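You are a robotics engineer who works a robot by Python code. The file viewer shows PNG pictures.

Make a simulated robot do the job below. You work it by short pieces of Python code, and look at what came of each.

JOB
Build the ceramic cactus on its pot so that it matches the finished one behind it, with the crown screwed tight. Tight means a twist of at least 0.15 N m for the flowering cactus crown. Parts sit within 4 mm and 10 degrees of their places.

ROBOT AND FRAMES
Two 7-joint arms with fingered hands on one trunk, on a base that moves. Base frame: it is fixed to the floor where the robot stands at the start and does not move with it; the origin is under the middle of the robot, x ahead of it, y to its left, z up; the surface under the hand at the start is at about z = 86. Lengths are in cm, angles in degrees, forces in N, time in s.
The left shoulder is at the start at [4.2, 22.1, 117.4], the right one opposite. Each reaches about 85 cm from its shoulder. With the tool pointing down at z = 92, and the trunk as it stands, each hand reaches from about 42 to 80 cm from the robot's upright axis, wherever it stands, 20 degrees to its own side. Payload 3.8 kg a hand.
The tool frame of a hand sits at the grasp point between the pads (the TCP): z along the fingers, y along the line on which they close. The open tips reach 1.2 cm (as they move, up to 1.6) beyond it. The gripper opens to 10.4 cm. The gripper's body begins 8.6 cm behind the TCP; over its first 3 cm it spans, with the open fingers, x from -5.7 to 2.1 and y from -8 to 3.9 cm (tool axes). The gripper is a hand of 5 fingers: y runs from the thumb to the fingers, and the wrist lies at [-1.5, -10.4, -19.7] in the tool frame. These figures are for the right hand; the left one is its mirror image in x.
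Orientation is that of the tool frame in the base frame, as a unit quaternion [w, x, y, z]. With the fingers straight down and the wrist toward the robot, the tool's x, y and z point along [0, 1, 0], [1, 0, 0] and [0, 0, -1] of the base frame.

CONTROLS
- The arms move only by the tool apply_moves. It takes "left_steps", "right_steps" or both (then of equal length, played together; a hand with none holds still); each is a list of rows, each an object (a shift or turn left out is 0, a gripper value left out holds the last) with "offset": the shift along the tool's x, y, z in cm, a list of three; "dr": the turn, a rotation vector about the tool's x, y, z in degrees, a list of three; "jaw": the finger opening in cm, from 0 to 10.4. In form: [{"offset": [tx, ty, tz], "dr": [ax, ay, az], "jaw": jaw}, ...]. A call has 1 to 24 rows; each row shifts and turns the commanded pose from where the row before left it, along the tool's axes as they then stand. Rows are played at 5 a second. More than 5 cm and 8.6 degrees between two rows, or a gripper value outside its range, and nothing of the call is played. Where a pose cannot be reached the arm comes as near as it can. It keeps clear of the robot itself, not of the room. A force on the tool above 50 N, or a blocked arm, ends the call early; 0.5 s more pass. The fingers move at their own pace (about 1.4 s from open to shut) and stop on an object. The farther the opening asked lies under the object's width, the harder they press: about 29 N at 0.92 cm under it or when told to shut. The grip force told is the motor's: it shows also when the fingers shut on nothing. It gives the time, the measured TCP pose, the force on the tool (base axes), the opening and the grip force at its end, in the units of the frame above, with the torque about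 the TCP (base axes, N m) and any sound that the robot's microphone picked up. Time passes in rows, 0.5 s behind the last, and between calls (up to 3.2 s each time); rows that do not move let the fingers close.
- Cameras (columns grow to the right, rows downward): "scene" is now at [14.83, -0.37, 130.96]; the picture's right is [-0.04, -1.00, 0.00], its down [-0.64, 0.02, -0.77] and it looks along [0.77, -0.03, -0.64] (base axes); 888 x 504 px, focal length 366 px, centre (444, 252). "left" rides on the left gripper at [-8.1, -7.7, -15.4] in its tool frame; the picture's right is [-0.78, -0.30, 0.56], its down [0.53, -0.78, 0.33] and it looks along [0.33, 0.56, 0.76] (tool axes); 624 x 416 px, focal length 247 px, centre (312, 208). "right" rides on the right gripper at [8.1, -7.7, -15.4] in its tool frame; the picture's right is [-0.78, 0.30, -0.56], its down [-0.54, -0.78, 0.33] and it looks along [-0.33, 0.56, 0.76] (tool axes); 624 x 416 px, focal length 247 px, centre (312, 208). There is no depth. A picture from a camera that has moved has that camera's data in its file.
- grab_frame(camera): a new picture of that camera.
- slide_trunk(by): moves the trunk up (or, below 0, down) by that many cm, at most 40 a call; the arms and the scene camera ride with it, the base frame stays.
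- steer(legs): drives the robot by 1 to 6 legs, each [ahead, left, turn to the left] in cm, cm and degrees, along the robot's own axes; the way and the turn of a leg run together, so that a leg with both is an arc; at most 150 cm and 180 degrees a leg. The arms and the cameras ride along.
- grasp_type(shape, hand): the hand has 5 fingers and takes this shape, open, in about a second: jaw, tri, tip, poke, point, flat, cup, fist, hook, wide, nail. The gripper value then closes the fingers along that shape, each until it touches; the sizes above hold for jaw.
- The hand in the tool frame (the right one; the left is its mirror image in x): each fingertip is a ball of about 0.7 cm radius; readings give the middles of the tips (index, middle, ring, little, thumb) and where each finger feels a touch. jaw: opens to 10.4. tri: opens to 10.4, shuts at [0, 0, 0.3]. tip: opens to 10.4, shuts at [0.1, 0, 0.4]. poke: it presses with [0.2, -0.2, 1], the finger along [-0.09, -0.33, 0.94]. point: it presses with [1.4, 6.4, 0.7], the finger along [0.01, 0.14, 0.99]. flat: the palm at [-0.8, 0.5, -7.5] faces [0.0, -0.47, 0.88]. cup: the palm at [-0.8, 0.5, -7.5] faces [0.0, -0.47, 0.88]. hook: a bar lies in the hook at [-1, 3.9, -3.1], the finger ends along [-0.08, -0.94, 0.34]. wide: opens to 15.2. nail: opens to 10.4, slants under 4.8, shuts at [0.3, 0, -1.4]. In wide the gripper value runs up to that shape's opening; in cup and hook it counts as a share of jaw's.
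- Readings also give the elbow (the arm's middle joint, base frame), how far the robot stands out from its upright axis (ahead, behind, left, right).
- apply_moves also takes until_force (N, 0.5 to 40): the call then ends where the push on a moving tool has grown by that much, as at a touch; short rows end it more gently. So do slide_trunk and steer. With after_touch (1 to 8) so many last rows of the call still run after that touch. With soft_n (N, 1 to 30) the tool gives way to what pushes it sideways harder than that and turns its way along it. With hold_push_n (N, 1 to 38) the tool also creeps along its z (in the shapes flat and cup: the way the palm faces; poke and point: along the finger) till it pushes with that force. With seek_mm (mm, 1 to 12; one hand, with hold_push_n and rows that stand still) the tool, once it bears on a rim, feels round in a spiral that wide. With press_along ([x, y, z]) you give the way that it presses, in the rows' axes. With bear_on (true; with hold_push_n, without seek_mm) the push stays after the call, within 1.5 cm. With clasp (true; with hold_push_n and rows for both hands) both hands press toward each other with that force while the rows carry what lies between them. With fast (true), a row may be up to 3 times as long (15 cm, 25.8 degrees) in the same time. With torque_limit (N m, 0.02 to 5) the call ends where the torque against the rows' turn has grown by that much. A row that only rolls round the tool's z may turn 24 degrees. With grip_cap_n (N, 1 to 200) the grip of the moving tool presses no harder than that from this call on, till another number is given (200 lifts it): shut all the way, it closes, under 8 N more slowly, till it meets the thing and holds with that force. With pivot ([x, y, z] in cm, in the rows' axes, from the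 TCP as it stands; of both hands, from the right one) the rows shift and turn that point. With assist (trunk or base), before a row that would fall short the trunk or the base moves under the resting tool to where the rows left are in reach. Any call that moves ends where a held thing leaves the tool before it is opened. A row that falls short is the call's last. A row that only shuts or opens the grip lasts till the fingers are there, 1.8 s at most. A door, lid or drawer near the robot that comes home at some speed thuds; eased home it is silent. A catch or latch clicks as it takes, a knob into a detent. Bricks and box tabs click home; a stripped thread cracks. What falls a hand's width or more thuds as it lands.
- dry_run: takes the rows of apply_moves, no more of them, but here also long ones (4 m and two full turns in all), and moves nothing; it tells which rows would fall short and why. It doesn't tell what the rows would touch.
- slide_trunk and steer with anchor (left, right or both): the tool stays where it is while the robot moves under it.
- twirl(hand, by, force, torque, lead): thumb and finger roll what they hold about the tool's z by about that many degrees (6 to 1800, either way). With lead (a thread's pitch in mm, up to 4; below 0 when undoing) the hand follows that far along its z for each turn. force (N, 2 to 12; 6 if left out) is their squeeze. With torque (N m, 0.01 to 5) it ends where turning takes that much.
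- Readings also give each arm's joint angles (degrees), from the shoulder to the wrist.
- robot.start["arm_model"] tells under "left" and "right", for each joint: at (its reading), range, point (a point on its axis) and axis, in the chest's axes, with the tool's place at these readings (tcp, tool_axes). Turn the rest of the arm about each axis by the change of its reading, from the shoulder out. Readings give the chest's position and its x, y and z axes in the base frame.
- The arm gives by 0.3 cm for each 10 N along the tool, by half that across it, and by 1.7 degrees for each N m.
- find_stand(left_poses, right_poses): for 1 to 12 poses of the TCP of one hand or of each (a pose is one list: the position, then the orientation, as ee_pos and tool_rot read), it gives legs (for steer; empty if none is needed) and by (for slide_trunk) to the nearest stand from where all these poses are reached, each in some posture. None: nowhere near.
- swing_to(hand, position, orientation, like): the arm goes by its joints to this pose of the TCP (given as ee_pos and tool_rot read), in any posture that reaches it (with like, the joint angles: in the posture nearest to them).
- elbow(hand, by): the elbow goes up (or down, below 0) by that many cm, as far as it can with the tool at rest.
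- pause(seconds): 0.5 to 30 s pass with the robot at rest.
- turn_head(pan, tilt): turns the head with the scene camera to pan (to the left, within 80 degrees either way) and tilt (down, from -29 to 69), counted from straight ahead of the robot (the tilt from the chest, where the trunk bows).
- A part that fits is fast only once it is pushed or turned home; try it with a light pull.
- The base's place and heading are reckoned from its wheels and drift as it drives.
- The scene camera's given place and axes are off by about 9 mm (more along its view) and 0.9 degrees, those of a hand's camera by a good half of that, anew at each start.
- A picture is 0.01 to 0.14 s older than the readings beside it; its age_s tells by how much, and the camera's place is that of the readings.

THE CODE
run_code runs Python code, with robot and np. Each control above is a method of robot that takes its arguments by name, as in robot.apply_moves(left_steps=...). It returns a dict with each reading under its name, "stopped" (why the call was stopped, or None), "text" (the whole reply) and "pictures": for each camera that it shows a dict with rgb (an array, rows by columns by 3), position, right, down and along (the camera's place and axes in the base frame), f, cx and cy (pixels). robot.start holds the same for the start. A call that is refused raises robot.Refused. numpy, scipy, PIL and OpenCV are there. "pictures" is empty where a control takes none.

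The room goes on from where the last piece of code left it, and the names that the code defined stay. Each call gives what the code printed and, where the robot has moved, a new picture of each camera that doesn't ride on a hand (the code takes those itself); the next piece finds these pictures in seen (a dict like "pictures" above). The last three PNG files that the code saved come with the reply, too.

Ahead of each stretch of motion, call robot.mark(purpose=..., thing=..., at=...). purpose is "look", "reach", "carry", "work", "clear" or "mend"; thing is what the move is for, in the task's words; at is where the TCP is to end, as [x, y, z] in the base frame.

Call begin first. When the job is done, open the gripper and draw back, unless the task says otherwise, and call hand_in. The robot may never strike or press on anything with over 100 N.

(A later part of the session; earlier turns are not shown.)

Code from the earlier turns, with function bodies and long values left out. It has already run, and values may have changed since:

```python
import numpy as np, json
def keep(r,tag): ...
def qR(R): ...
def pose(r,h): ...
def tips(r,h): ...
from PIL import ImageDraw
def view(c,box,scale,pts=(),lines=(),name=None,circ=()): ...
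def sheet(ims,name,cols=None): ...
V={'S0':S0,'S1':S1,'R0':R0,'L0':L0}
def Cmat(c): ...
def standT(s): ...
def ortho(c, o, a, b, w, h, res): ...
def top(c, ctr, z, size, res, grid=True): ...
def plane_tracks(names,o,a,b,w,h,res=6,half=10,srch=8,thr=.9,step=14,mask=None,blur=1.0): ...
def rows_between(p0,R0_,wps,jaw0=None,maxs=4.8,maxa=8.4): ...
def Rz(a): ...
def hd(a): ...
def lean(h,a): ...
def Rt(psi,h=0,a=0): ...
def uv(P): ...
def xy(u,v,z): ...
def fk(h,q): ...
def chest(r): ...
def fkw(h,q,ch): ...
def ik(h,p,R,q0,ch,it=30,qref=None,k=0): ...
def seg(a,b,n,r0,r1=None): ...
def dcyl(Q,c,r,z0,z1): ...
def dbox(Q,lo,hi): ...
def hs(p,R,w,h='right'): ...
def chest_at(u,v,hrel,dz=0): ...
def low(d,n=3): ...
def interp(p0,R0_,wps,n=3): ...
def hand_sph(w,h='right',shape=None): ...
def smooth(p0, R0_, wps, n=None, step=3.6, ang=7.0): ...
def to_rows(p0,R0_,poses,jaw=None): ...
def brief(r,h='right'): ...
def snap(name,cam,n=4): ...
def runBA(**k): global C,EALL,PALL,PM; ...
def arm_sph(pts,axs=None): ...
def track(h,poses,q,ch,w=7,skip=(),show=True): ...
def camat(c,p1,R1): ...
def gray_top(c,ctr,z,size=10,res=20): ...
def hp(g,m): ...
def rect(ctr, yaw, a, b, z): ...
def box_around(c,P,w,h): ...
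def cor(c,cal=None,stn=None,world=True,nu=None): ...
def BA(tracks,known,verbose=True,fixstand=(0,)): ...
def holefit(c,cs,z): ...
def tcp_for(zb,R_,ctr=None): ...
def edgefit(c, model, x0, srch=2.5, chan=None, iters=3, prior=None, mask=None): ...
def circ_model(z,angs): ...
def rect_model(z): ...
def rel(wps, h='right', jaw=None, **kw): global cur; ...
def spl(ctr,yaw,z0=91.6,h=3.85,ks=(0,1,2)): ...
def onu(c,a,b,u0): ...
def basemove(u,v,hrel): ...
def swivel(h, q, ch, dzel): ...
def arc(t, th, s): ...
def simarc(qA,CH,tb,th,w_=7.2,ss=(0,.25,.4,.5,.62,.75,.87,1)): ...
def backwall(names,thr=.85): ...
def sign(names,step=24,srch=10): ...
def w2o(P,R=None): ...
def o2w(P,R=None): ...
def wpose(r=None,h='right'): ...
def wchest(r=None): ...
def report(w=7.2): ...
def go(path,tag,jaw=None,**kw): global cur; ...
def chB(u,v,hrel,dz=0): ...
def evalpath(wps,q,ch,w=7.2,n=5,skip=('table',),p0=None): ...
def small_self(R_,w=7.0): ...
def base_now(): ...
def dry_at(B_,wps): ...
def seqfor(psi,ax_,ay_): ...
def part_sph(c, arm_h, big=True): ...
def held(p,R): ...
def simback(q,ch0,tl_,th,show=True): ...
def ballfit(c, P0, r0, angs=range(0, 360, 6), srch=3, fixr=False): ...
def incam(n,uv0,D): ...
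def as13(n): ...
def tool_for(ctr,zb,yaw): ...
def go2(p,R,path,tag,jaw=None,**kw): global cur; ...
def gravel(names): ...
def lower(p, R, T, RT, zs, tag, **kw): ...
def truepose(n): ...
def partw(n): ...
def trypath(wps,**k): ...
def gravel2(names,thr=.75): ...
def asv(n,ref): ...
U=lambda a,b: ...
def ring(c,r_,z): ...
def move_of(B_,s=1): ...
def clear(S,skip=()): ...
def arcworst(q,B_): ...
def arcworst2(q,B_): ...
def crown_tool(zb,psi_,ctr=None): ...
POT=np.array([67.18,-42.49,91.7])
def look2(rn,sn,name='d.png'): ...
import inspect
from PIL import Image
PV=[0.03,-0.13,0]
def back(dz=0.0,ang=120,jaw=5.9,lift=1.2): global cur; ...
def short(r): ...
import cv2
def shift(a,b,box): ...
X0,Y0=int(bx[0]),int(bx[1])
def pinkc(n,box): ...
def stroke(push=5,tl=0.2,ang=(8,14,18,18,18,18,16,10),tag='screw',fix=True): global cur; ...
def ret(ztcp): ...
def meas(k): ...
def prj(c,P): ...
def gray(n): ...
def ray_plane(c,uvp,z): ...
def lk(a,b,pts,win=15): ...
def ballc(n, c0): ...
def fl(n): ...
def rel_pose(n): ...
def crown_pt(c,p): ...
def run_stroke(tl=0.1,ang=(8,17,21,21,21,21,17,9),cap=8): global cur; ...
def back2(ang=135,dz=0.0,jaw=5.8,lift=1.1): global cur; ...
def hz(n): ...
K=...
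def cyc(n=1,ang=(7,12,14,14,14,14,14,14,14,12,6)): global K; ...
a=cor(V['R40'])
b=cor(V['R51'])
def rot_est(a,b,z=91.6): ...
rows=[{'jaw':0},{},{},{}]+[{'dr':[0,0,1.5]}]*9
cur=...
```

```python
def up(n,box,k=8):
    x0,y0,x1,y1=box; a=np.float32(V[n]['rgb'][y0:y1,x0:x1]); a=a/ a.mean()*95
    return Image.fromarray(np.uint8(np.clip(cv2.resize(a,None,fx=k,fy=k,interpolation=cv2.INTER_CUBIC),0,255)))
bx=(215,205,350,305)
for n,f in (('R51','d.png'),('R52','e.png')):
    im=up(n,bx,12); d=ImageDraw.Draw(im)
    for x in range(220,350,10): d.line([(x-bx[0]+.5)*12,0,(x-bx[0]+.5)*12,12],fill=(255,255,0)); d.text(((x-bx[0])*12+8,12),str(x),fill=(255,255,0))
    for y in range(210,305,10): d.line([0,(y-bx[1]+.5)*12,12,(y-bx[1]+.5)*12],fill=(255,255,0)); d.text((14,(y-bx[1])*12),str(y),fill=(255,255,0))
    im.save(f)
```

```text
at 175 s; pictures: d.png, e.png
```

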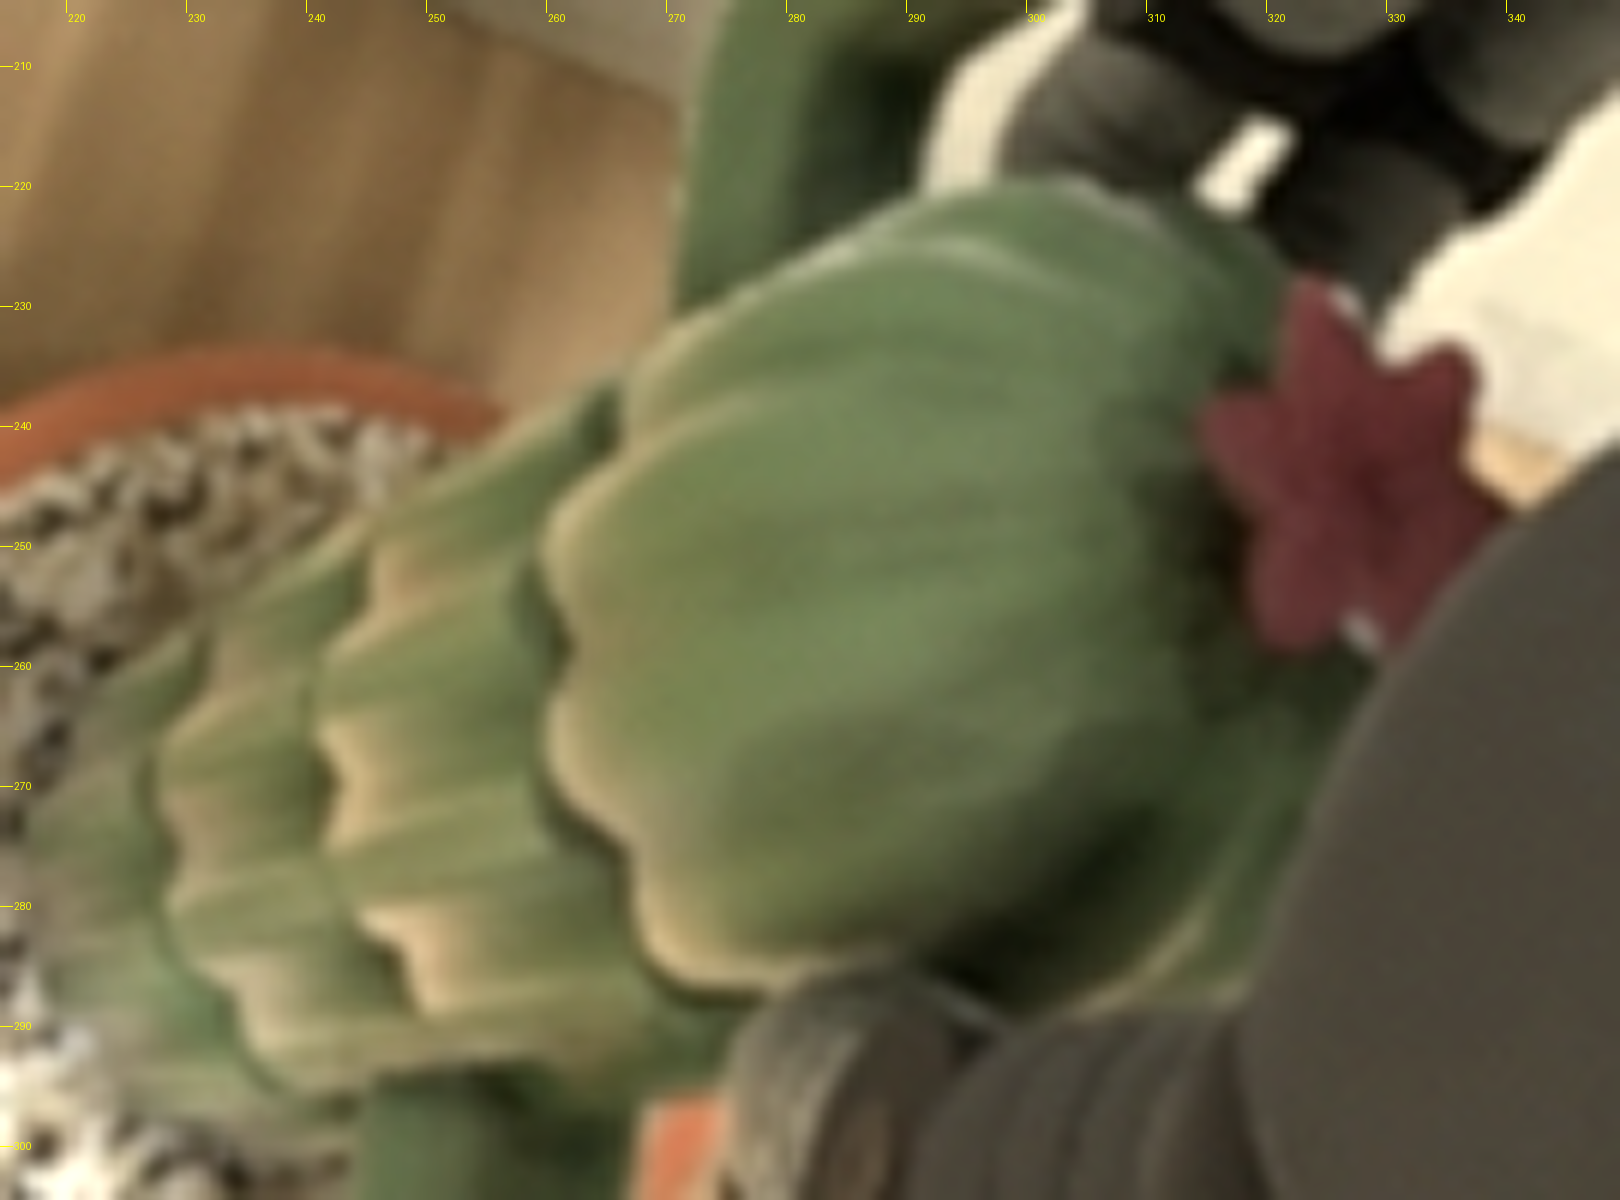

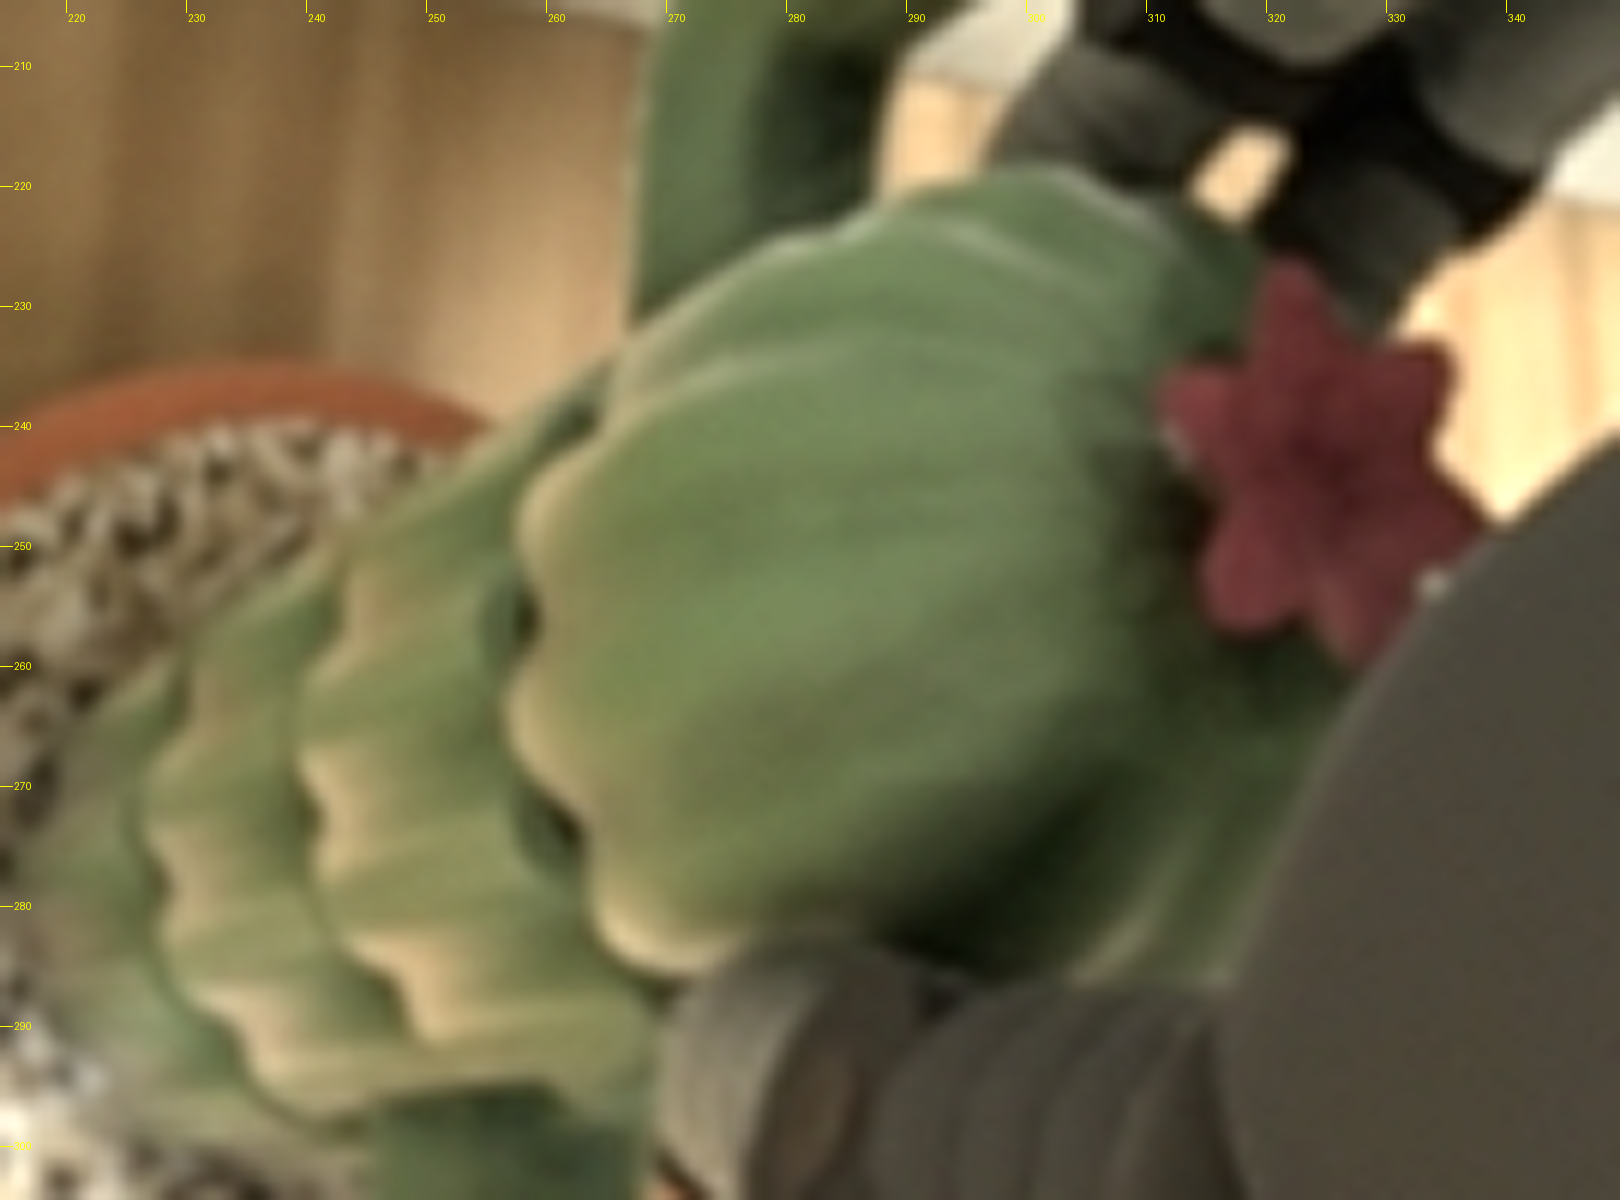

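```python
p,R=pose(cur,'right'); PV2=[0.27,-0.2,0]
d=R.T@np.array([-0.10,0.08,0.27])
robot.mark(purpose='mend',thing='pot',at=[66.9,-42.9,105.7])
rows=[{'offset':[float(x) for x in d],'dr':[0,0,-1]},{'dr':[0,0,-3]},{'dr':[0,0,-4]},{'dr':[0,0,-3]},{'dr':[0,0,-1.5]},{},{},{}]
cur=keep(robot.apply_moves(right_steps=rows,pivot=PV2),'potback'); short(cur); print(cur['text'])
snap('R53','right'); snap('S53','scene')
print('pot turn vs R52',rot_est(cor(V['R52']),cor(V['R53'])),'vs R40',rot_est(cor(V['R40']),cor(V['R53'])))
sheet([view(V['R52'],(190,200,360,350),5),view(V['R53'],(190,200,360,350),5)],'d.png')
sheet([view(V[n],(X0+0,Y0+45,X0+60,Y0+120),10) for n in ['S50','S52','S53']],'e.png')
```

```text
t 177.2 stop None pos [66.93, -43.09, 105.51] psi -89.1 F [0.4, 1.4, 1.9] T [-0.05, 0.01, -0.28] w 3.86 g 27.8 axis [ 66.99 -42.98 103.46]
   touch [[0.8, 2.21, 0.49], [-0.74, 2.26, 0.37], None, None, [0.27, -2.86, 0.3]] {}
t: 177.2
left_ee_pos: [30.07, 58.76, 136.37]
left_tool_rot: [-0.001, 0.569, 0.823, 0.0]
left_force: [-0.6, 0.1, -0.3]
left_mean force: [-0.07, -0.05, 0.0]
left_torque: [-0.02, -0.01, 0.02]
left_width: 10.37
left_grasp_force: 0.1
left_shape: jaw
left_fingertips: [[-0.55, 5.8, 0.26], [1.05, 5.9, 0.38], [2.81, 5.99, -0.01], [4.28, 5.76, -1.93], [0.03, -5.92, 0.22]]
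left_joint angles: [47.0, 79.3, -11.3, 107.7, 79.6, -92.3, 19.4]
left_elbow: [-6.73, 55.24, 136.07]
right_ee_pos: [66.93, -43.09, 105.51]
right_tool_rot: [0.006, 1.0, 0.008, 0.007]
right_force: [0.4, 1.4, 1.9]
right_mean force: [0.26, 0.31, 0.22]
right_torque: [-0.05, 0.01, -0.28]
right_width: 3.86
right_grasp_force: 27.8
right_shape: tri
right_fingertips: [[0.86, 2.69, 0.48], [-0.89, 2.56, 0.4], [-2.47, -0.39, -6.63], [-3.64, -0.58, -7.03], [0.18, -3.44, 0.3]]
right_touch: [[0.8, 2.21, 0.49], [-0.74, 2.26, 0.37], -, -, [0.27, -2.86, 0.3]]
right_joint angles: [35.1, 26.4, 29.5, 63.1, -33.2, -91.3, 66.5]
right_elbow: [34.27, -22.6, 119.08]
right joints allow a turn about the tool's z of: [30.0, -140.0]
trunk travel left (down, up): [-45.4, 0.2]
robot x, y, heading: [4.45, 5.12, 20.5]
stands out: [50.5, 39.2, 57.5, 72.9]
chest position: [1.82, 4.12, 138.43]
chest axes: [[0.9346, 0.3557, -0.0003], [-0.3557, 0.9346, -0.0001], [0.0003, 0.0002, 1.0]]
head pan, tilt: [-33.0, 27.0]
pot turn vs R52 (0.96, np.float64(8.5), 0.03333333333333333, -0.13333333333333333) vs R40 (0.929, np.float64(-2.5), 0.16666666666666666, 0.1)
at 178 s; pictures: scene, d.png, e.png
```

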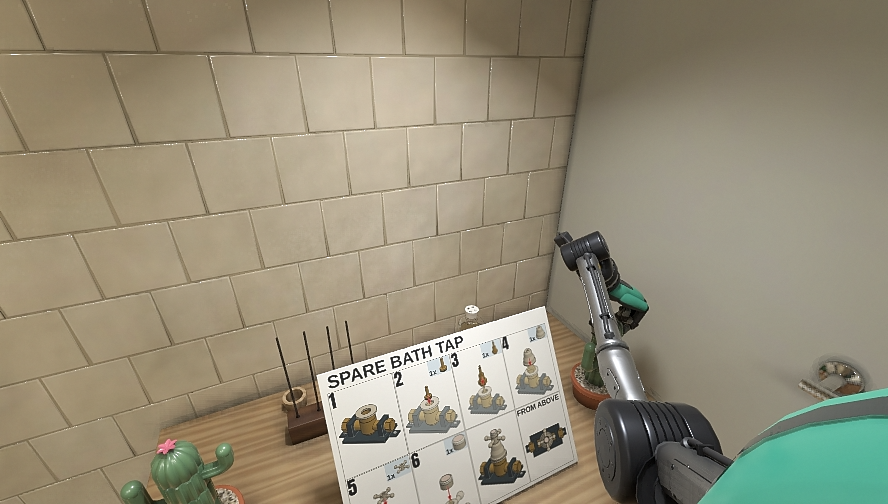

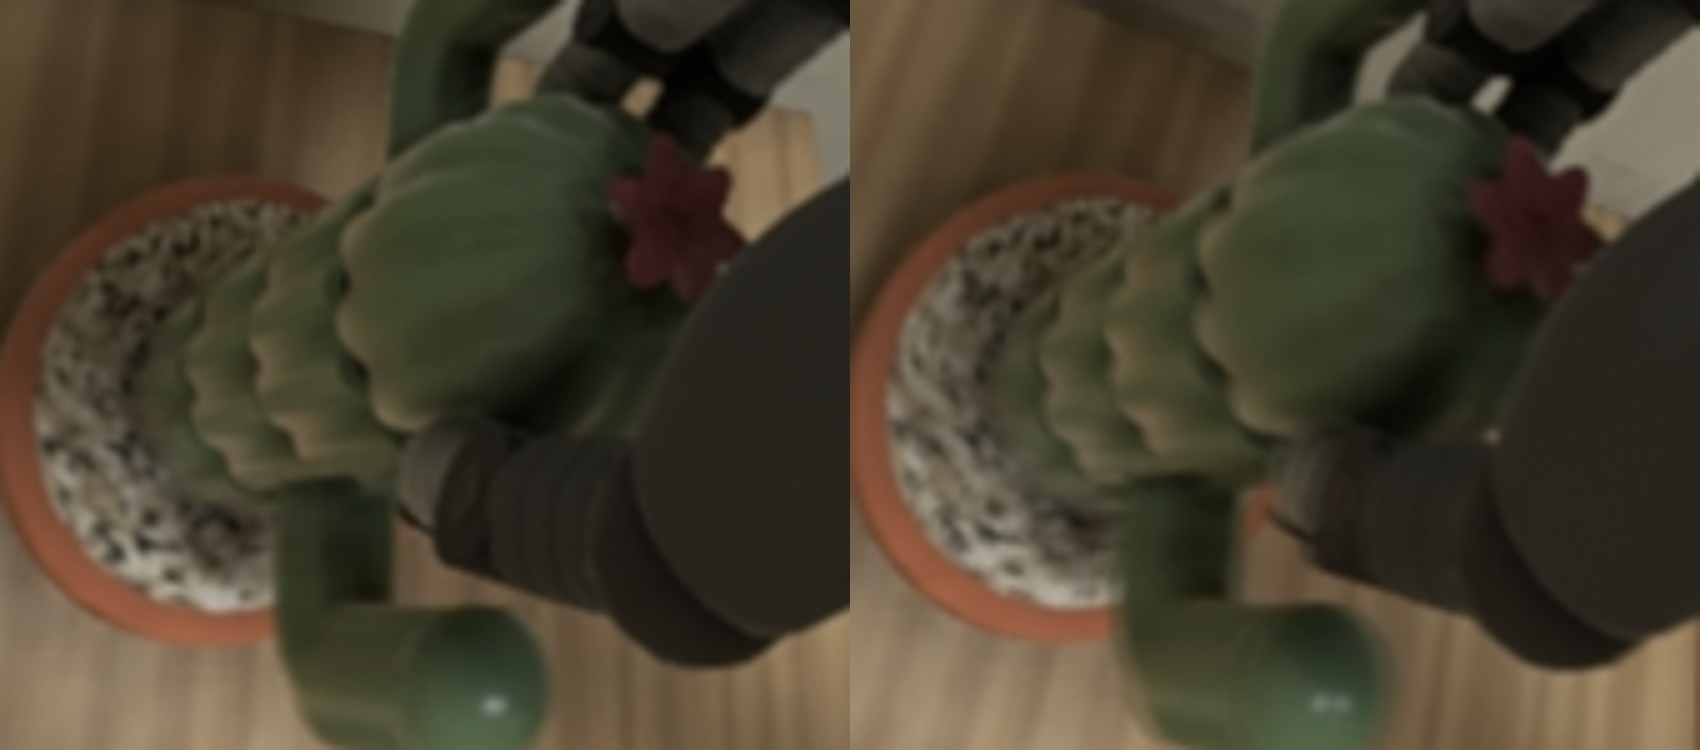

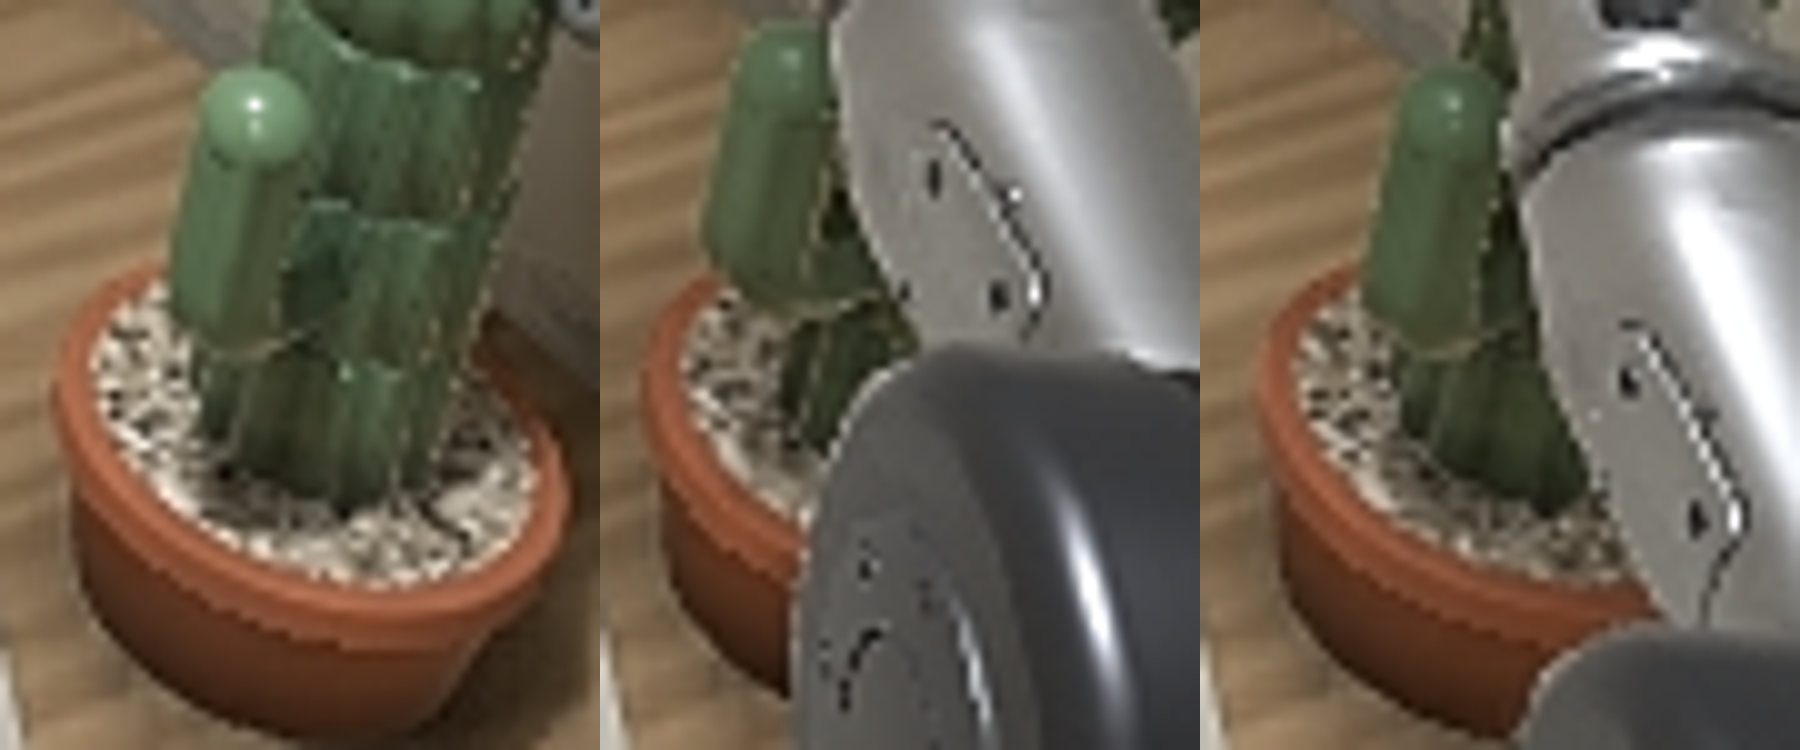

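```python
fr=[]
for i in range(8):
    g=robot.grab_frame(camera='right'); q=g['pictures']['right']; fr.append(q)
    print(g.get('t'),g.get('right_force'),g.get('right_torque'),g.get('right_width'),g.get('right_grasp_force'))
for i,q in enumerate(fr):
    V['tmp%d'%i]=dict(q)
print([shift('tmp0','tmp%d'%i,(262,320,305,350))[:2] for i in range(8)])
print([shift('tmp0','tmp%d'%i,(312,225,340,260))[:2] for i in range(8)])
print([shift('tmp0','tmp%d'%i,(198,260,216,305))[:2] for i in range(8)])
sheet([up('tmp%d'%i,(190,200,360,350),3) for i in range(3)],'d.png')
for i in range(8): V.pop('tmp%d'%i)
```

```text
None None None None None
None None None None None
None None None None None
None None None None None
None None None None None
None None None None None
None None None None None
None None None None None
[(0.0, 0.0), (0.0, 0.0), (0.0, 0.0), (0.0, 0.0), (0.0, 0.0), (0.0, 0.0), (0.0, 0.0), (0.0, 0.0)]
[(0.0, 0.0), (0.0, 0.0), (0.0, 0.0), (0.0, 0.0), (0.0, 0.0), (0.0, 0.0), (0.0, 0.0), (0.0, 0.0)]
[(0.0, 0.0), (0.0, 0.0), (0.0, 0.0), (0.0, 0.0), (0.0, 0.0), (0.0, 0.0), (0.0, 0.0), (0.0, 0.0)]
at 178 s; pictures: d.png
```

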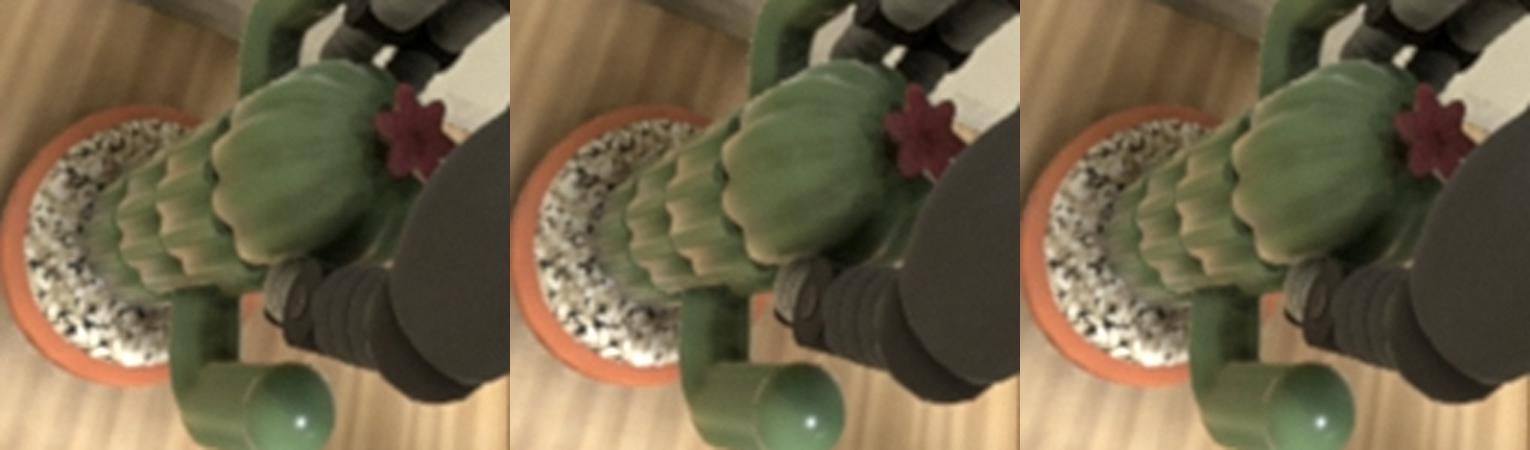

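```python
fr=[]
for i in range(4):
    cur=keep(robot.pause(seconds=0.5),'pause')
    print(cur['t'],cur['right_force'],cur.get('right_mean force'),cur['right_torque'],cur['right_width'],cur['right_grasp_force'],cur['right_fingertips'][4],cur['right_fingertips'][0])
    for j in range(2):
        q=robot.grab_frame(camera='right')['pictures']['right']; V['tmp%d'%len(fr)]=dict(q); fr.append(q)
N=len(fr)
print('ball',[shift('tmp0','tmp%d'%i,(262,320,305,350))[:2] for i in range(N)])
print('flower',[shift('tmp0','tmp%d'%i,(312,225,340,260))[:2] for i in range(N)])
print('gravel',[shift('tmp0','tmp%d'%i,(198,260,216,305))[:2] for i in range(N)])
print('table',[shift('tmp0','tmp%d'%i,(20,20,200,200))[:2] for i in range(N)])
sheet([up('tmp%d'%i,(190,200,360,350),3) for i in (0,3,7)],'d.png')
for i in range(N): V.pop('tmp%d'%i)
```

```text
178.1 [0.9, 1.5, 0.2] [0.91, 1.57, -0.1] [-0.1, 0.0, -0.23] 3.82 28.2 [-0.24, -3.28, 0.32] [0.86, 2.69, 0.48]
178.6 [0.0, 1.5, 0.7] [0.6, 1.61, 0.95] [-0.07, 0.02, -0.23] 3.75 28.6 [-0.26, -3.41, 0.24] [0.89, 2.62, 0.42]
179.1 [0.2, 1.1, 0.4] [0.25, 1.5, 0.51] [-0.03, -0.02, -0.18] 3.75 27.7 [-0.26, -3.41, 0.24] [0.89, 2.62, 0.42]
179.6 [-0.3, 2.0, 0.6] [-0.29, 0.9, 0.57] [-0.08, 0.01, -0.1] 3.76 28.6 [-0.26, -3.41, 0.24] [1.01, 2.53, 0.38]
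ball [(0.0, 0.0), (0.0, 0.0), (-0.125, 0.125), (-0.125, 0.125), (-0.25, 0.0), (-0.25, 0.0), (-0.5, 0.0), (-0.5, 0.0)]
flower [(0.0, 0.0), (0.0, 0.0), (-0.5, -0.125), (-0.5, 0.0), (-0.625, 0.0), (-0.625, 0.0), (-0.625, -0.125), (-0.625, -0.125)]
gravel [(0.0, 0.0), (0.0, 0.0), (-0.25, 0.125), (-0.25, 0.125), (-0.25, 0.0), (-0.25, 0.0), (-0.375, 0.0), (-0.375, 0.0)]
table [(0.0, 0.0), (0.0, 0.0), (-0.25, 0.0), (-0.25, 0.0), (-0.25, -0.125), (-0.25, -0.125), (-0.125, -0.25), (-0.125, -0.25)]
at 180 s; pictures: scene, d.png
```

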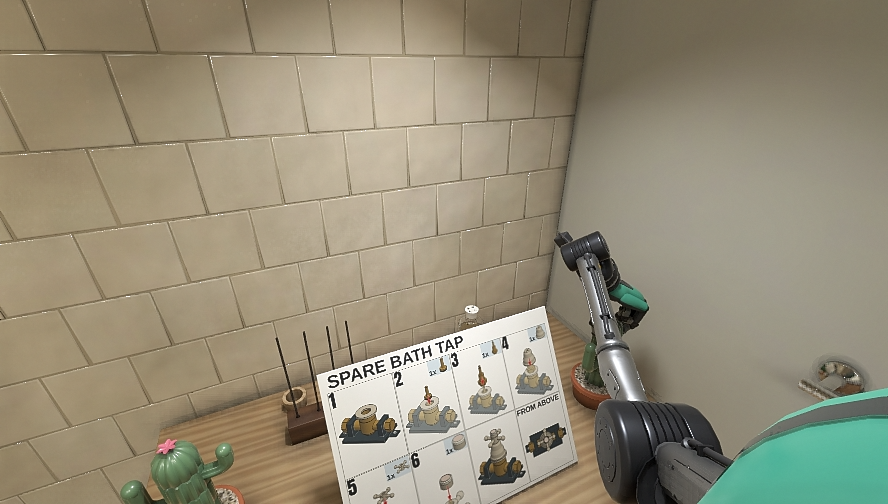

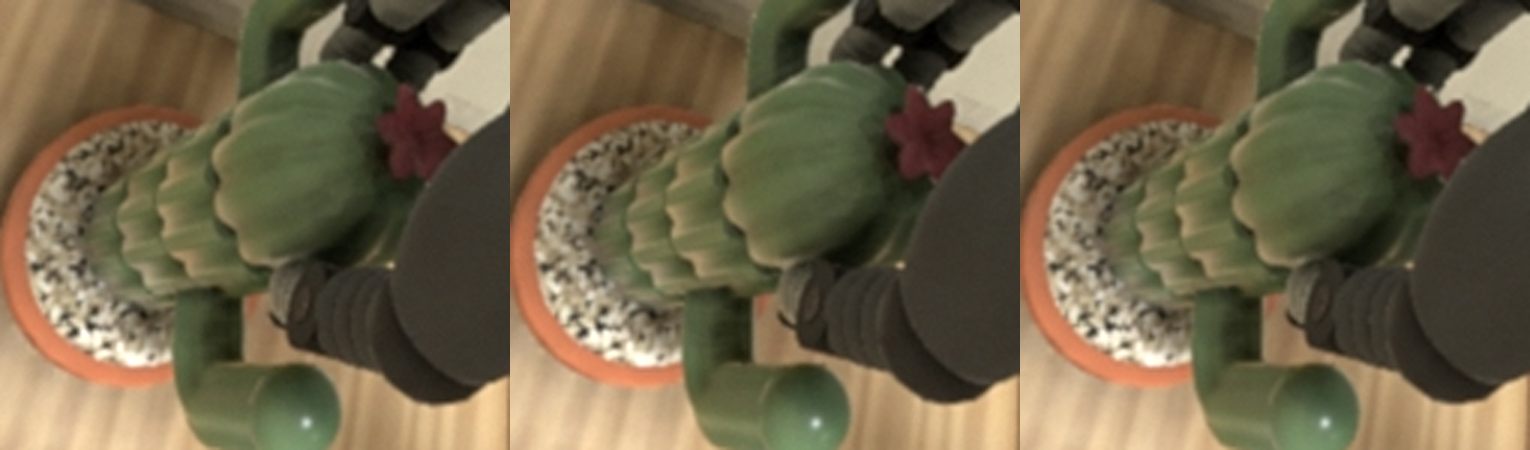

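```python
snap('R54','right'); snap('S54','scene')
bx=(215,205,350,305)
for n,f in (('R54','d.png'),):
    im=up(n,bx,12); d=ImageDraw.Draw(im)
    for x in range(220,350,10): d.line([(x-bx[0]+.5)*12,0,(x-bx[0]+.5)*12,12],fill=(255,255,0)); d.text(((x-bx[0])*12+8,12),str(x),fill=(255,255,0))
    for y in range(210,305,10): d.line([0,(y-bx[1]+.5)*12,12,(y-bx[1]+.5)*12],fill=(255,255,0)); d.text((14,(y-bx[1])*12),str(y),fill=(255,255,0))
    im.save(f)
def shift2(a,b,box,m=7):
    x0,y0,x1,y1=box; k=8
    def g(n):
        A=np.float32(V[n]['rgb']); A=A[...,0]/(A[...,1]+3); return A-cv2.GaussianBlur(A,(0,0),5)
    T=cv2.resize(g(a)[y0:y1,x0:x1],None,fx=k,fy=k,interpolation=cv2.INTER_CUBIC); I=cv2.resize(g(b)[y0-m:y1+m,x0-m:x1+m],None,fx=k,fy=k,interpolation=cv2.INTER_CUBIC)
    res=cv2.matchTemplate(I,T,cv2.TM_CCOEFF_NORMED); _,mx,_,loc=cv2.minMaxLoc(res); return (loc[0]/k-m,loc[1]/k-m,round(mx,2))
for b in ['R52','R54']:
    print(b,'flower',shift2('R51',b,(312,226,336,260)),'crown rim',shift2('R51',b,(257,244,270,280)),'top seg foot',shift2('R51',b,(237,255,253,290)),'mid foot',shift2('R51',b,(224,262,237,292)),'gravel',shift('R51',b,(198,260,214,305)))
print('pot vs R40',rot_est(cor(V['R40']),cor(V['R54'])))
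```

```text
R52 flower (-2.5, -1.75, 0.87) crown rim (-2.625, -1.375, 0.91) top seg foot (-1.125, 2.0, 0.93) mid foot (-0.625, 2.375, 0.94) gravel (0.5, 4.0, 0.8)
R54 flower (0.125, 0.375, 0.95) crown rim (0.25, 1.125, 0.95) top seg foot (1.0, 2.875, 0.92) mid foot (1.125, 2.75, 0.91) gravel (1.625, 4.0, 0.81)
pot vs R40 (0.983, np.float64(1.0), -0.1, -0.1)
at 180 s; pictures: d.png
```

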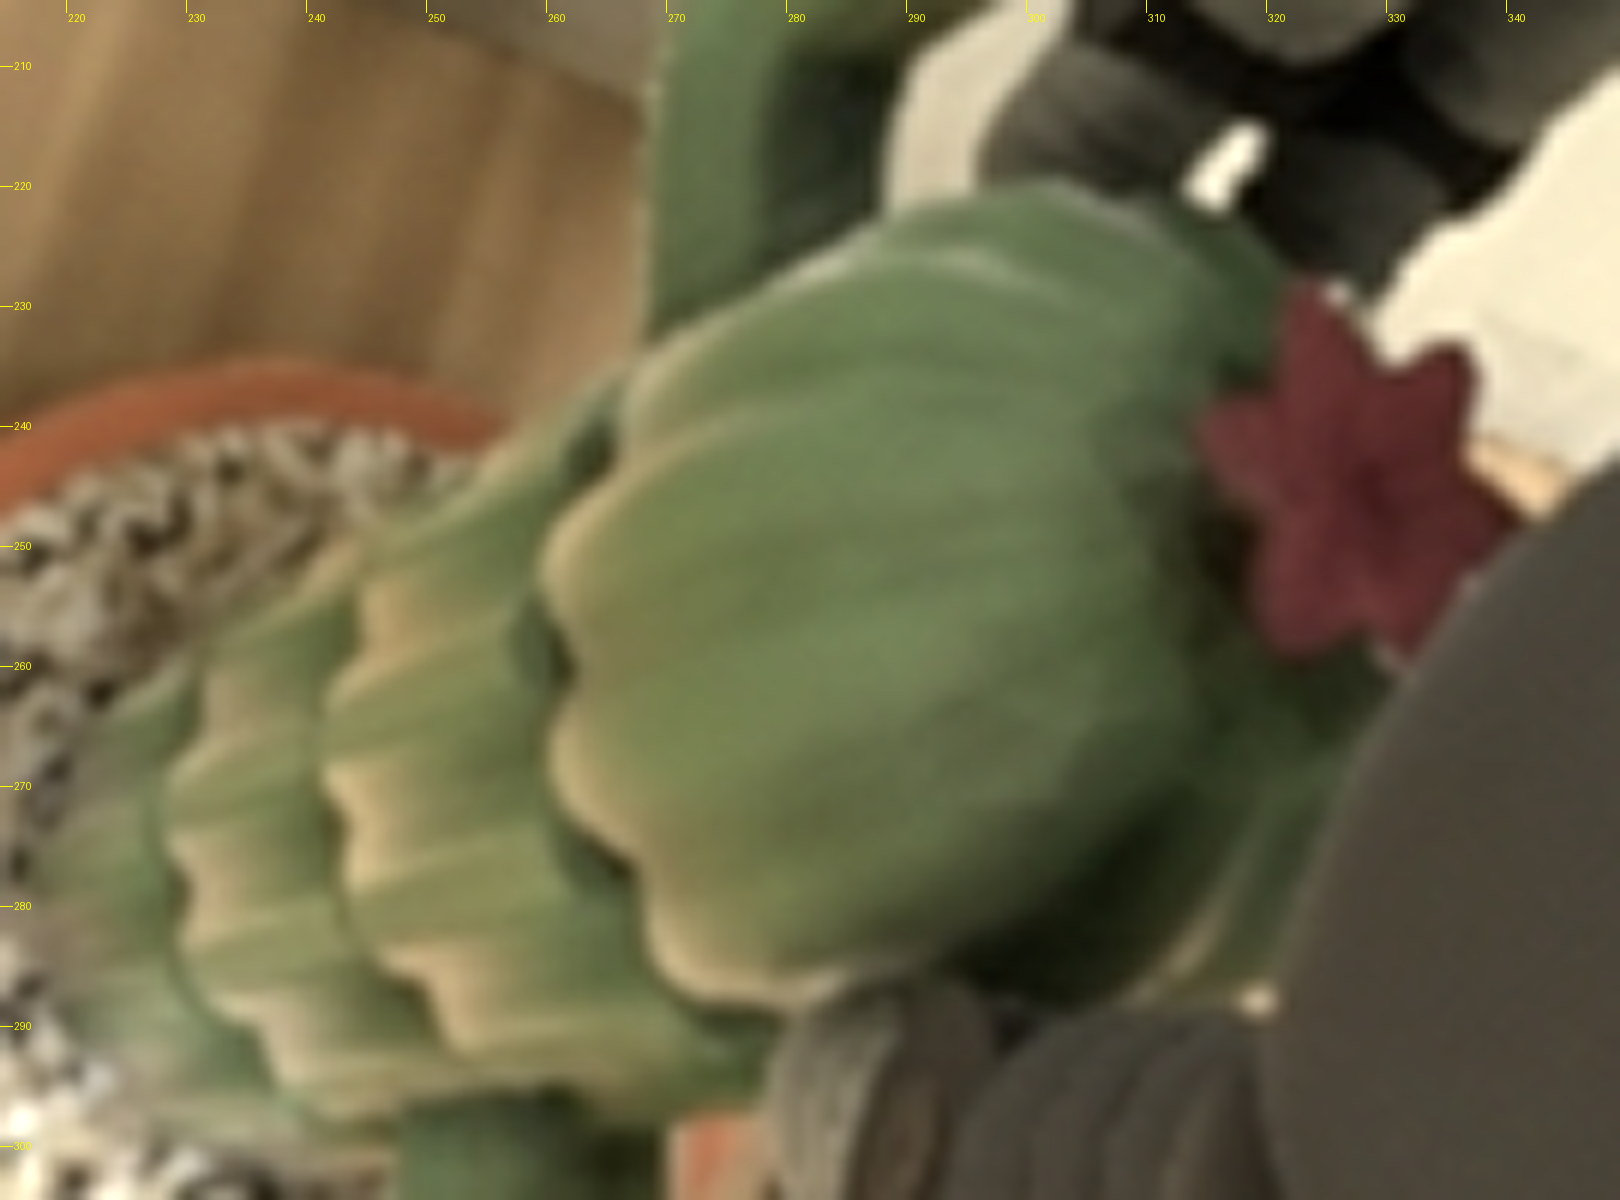

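```python
robot.mark(purpose='work',thing='flowering cactus crown',at=[66.9,-43.05,105.4])
rows=[{'dr':[0,0,0.5]},{'dr':[0,0,0.8]}]+[{'dr':[0,0,1.0]}]*4+[{}]
cur=keep(robot.apply_moves(right_steps=rows,pivot=[0.03,-0.2,0],hold_push_n=8,torque_limit=0.5),'tight2'); short(cur); print(cur['text'].splitlines()[-1]); print(cur['right_fingertips'])
snap('R55','right',1); snap('S55','scene',1)
for b in ['R54','R55']:
    print(b,'flower',shift2('R51',b,(312,226,336,260)),'crown rim',shift2('R51',b,(257,244,270,280)),'top seg foot',shift2('R51',b,(237,255,253,290)),'mid foot',shift2('R51',b,(224,262,237,292)))
print('pot vs R40',rot_est(cor(V['R40']),cor(V['R55'])))
sheet([up('R54',(190,200,360,350),5),up('R55',(190,200,360,350),5)],'d.png')
```

```text
t 181.2 stop None pos [66.92, -43.09, 105.46] psi -93.2 F [2.4, 0.1, 8.5] T [-0.01, -0.01, 0.28] w 3.76 g 27.7 axis [ 66.99 -43.   103.41]
   touch [[0.88, 2.14, 0.36], [-0.79, 2.29, 0.38], None, None, [-0.25, -2.98, 0.26]] {}
head pan, tilt: [-33.0, 27.0]
[[1.01, 2.53, 0.38], [-0.85, 2.66, 0.37], [-2.47, -0.39, -6.63], [-3.64, -0.58, -7.03], [-0.3, -3.34, 0.29]]
R54 flower (0.125, 0.375, 0.95) crown rim (0.25, 1.125, 0.95) top seg foot (1.0, 2.875, 0.92) mid foot (1.125, 2.75, 0.91)
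R55 flower (1.125, 0.625, 0.87) crown rim (1.5, 2.625, 0.89) top seg foot (2.75, 4.875, 0.78) mid foot (2.5, 4.5, 0.77)
pot vs R40 (0.978, np.float64(1.0), -0.3, 0.0)
at 181 s; pictures: scene, d.png
```

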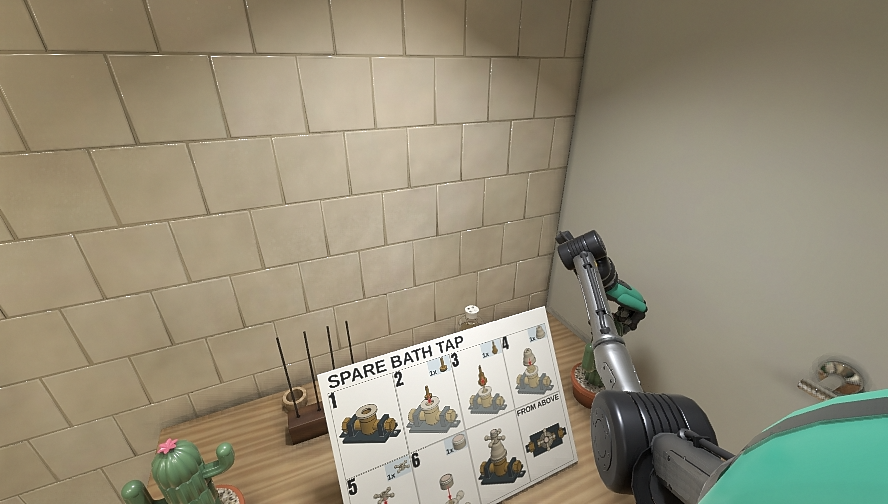

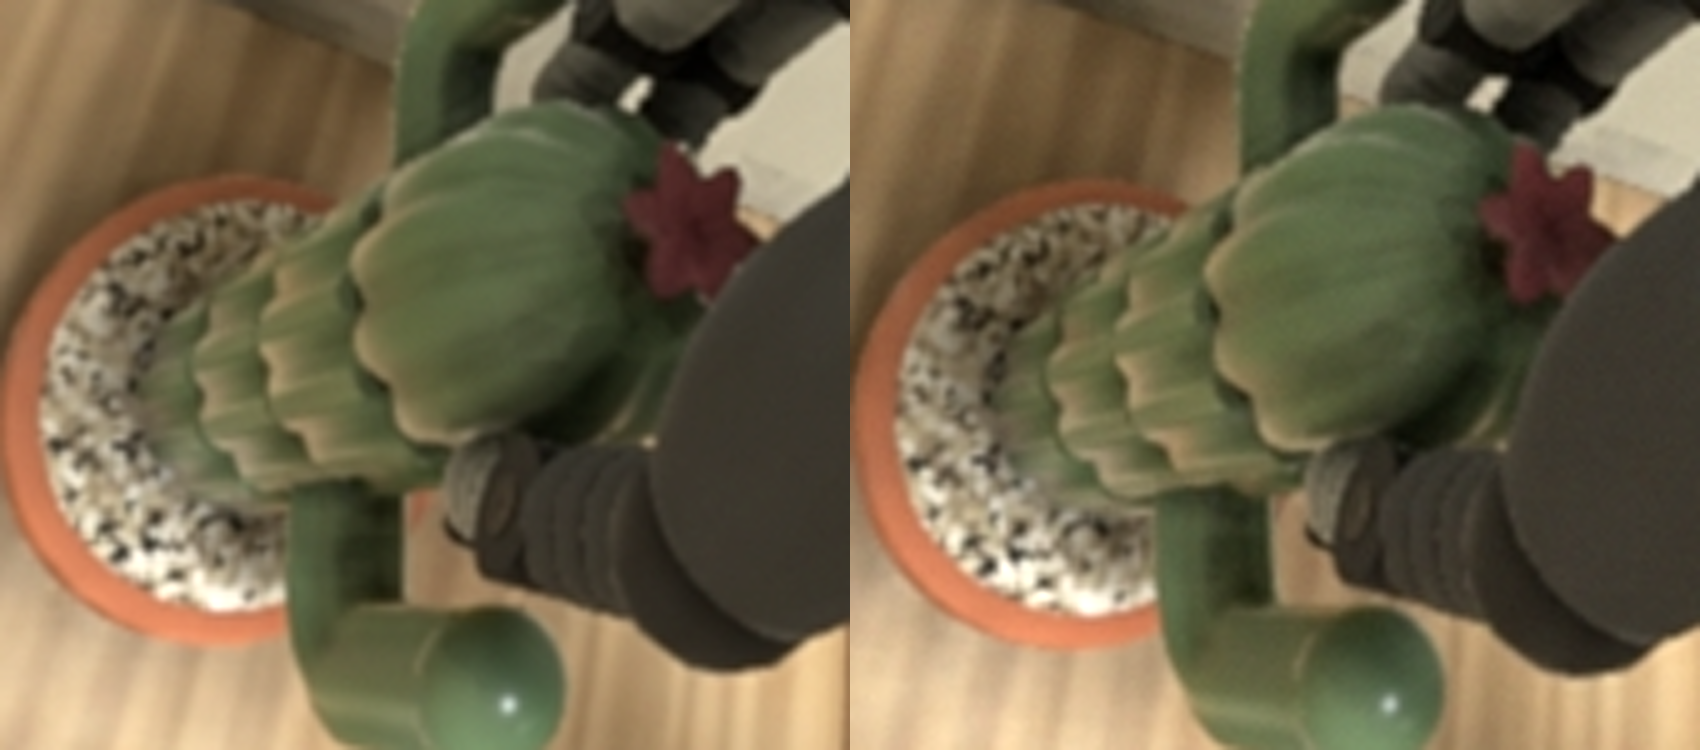

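```python
p,R=wpose(); print(p,uv(p))
```

```text
[ 67.18 -42.95 105.46] [ 55.79 -56.96 105.46]
at 181 s; pictures: none, as the robot has not moved
```

```python
p,R=wpose(); p0=p+[0,0,0.0]
wps=[(p0+[0,0,3.5],Rt(-91)),(p0+[-0.8,0,7],Rt(-82)),(xy(50,-55.5,115),Rt(-52)),(xy(42,-53,116),Rt(-15))]
path=smooth(p0,R,wps,step=3.2,ang=6.6); print(len(path))
qs=track('right',path,np.array(cur['right_joint angles']),wchest(),9)
rows=[{'offset':[0,0,-0.27]},{'jaw':5.6}]+to_rows(p0,R,path)
for i,r_ in enumerate(rows[2:]): r_['jaw']=float(min(10.4,5.6+max(0,i-1)*1.2))
print([ (round(np.linalg.norm(r_.get('offset',[0])),1),round(np.linalg.norm(r_.get('dr',[0])),1),r_.get('jaw')) for r_ in rows])
print(robot.dry_run(right_steps=rows)['text'].splitlines()[0])
c=cor(V['S55']); S=hs(*path[-1],10.4); px=np.array([prj(c,s[:3]) for s in S]); print('hand px',px.min(0),px.max(0))
```

```text
15
[ 67.18 -42.95 106.74] q [ 38.  27.  29.  61. -35. -93.  69.] err 0.0 elb [ 29. -30. 120.] [('smallarm', 0.8), ('bigarm', 1.8)] [('sign', 8.4), ('bigarm', 17.6)]
[ 67.18 -42.95 109.06] q [ 39.  28.  29.  63. -34. -96.  65.] err 0.0 elb [ 29. -30. 121.] [('smallarm', 2.8), ('bigarm', 4.0)] [('sign', 11.0), ('rwall', 18.5)]
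[ 66.68 -42.95 111.79] q [ 37.  28.  29.  70. -31. -97.  57.] err 0.0 elb [ 29. -30. 120.] [('smallarm', 5.5), ('bigarm', 6.5)] [('sign', 13.9), ('rwall', 18.7)]
[ 65.93 -42.95 112.99] q [ 34.  28.  31.  77. -28. -98.  50.] err 0.0 elb [ 28. -31. 119.] [('smallarm', 6.7), ('rwall', 7.6)] [('sign', 15.6), ('rwall', 18.8)]
[ 65.   -42.93 113.71] q [ 30.  28.  33.  82. -24. -97.  43.] err 0.0 elb [ 26. -31. 118.] [('smallarm', 7.5), ('rwall', 7.8)] [('sign', 16.9), ('rwall', 18.8)]
[ 63.91 -42.91 114.24] q [ 27.  28.  35.  88. -20. -97.  37.] err 0.0 elb [ 25. -31. 117.] [('rwall', 8.0), ('smallarm', 8.1)] [('sign', 18.3), ('rwall', 18.7)]
[ 62.72 -42.88 114.64] q [ 23.  28.  37.  93. -16. -97.  31.] err 0.0 elb [ 24. -31. 117.] [('rwall', 8.4), ('smallarm', 8.7)] [('rwall', 18.5), ('sign', 19.8)]
[ 61.5  -42.84 114.94] q [ 20.  27.  40.  97. -11. -97.  25.] err 0.0 elb [ 23. -31. 116.] [('rwall', 8.8), ('smallarm', 9.2)] [('rwall', 18.2), ('sign', 21.3)]
[ 60.27 -42.79 115.19] q [ 17.  27.  43. 101.  -6. -97.  18.] err 0.0 elb [ 21. -31. 115.] [('rwall', 9.0), ('smallarm', 9.8)] [('rwall', 17.8), ('sign', 22.8)]
[ 58.97 -42.72 115.44] q [ 15.  27.  46. 104.  -1. -97.  12.] err 0.0 elb [ 20. -31. 115.] [('rwall', 9.1), ('spindle', 10.4)] [('rwall', 17.4), ('rail', 22.6)]
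[ 57.62 -42.62 115.65] q [ 12.  26.  49. 107.   4. -98.   6.] err 0.0 elb [ 19. -31. 114.] [('rwall', 9.4), ('spindle', 10.9)] [('rwall', 16.9), ('rail', 22.2)]
[ 56.19 -42.5  115.82] q [ 10.  26.  52. 110.  10. -99.   0.] err 0.0 elb [ 18. -31. 114.] [('rwall', 9.7), ('spindle', 11.4)] [('rwall', 16.3), ('rail', 21.9)]
[ 54.71 -42.37 115.94] q [   8.   25.   56.  112.   15. -100.   -6.] err 0.0 elb [ 17. -31. 114.] [('rwall', 10.1), ('spindle', 12.1)] [('rwall', 15.8), ('rail', 21.5)]
[ 53.48 -42.25 115.99] q [   7.   25.   58.  113.   20. -101.  -10.] err 0.0 elb [ 16. -31. 113.] [('rwall', 10.5), ('spindle', 12.7)] [('rwall', 15.3), ('rail', 21.0)]
[ 52.85 -42.19 116.  ] q [   6.   25.   59.  114.   22. -102.  -13.] err 0.0 elb [ 16. -31. 113.] [('rwall', 10.8), ('bigarm', 12.9)] [('rwall', 15.0), ('rail', 20.8)]
[(np.float64(0.3), np.float64(0.0), None), (np.float64(0.0), np.float64(0.0), 5.6), (np.float64(1.3), np.float64(0.9), 5.6), (np.float64(2.3), np.float64(1.9), 5.6), (np.float64(2.8), np.float64(6.2), 6.8), (np.float64(1.4), np.float64(6.2), 8.0), (np.float64(1.2), np.float64(6.2), 9.2), (np.float64(1.2), np.float64(6.2), 10.399999999999999), (np.float64(1.3), np.float64(6.2), 10.4), (np.float64(1.3), np.float64(6.2), 10.4), (np.float64(1.3), np.float64(6.2), 10.4), (np.float64(1.3), np.float64(6.2), 10.4), (np.float64(1.4), np.float64(6.2), 10.4), (np.float64(1.4), np.float64(6.2), 10.4), (np.float64(1.5), np.float64(6.2), 10.4), (np.float64(1.2), np.float64(5.0), 10.4), (np.float64(0.6), np.float64(2.5), 10.4)]
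every row is in reach
hand px [652.27 249.91] [789.4  359.52]
at 181 s; pictures: scene
```

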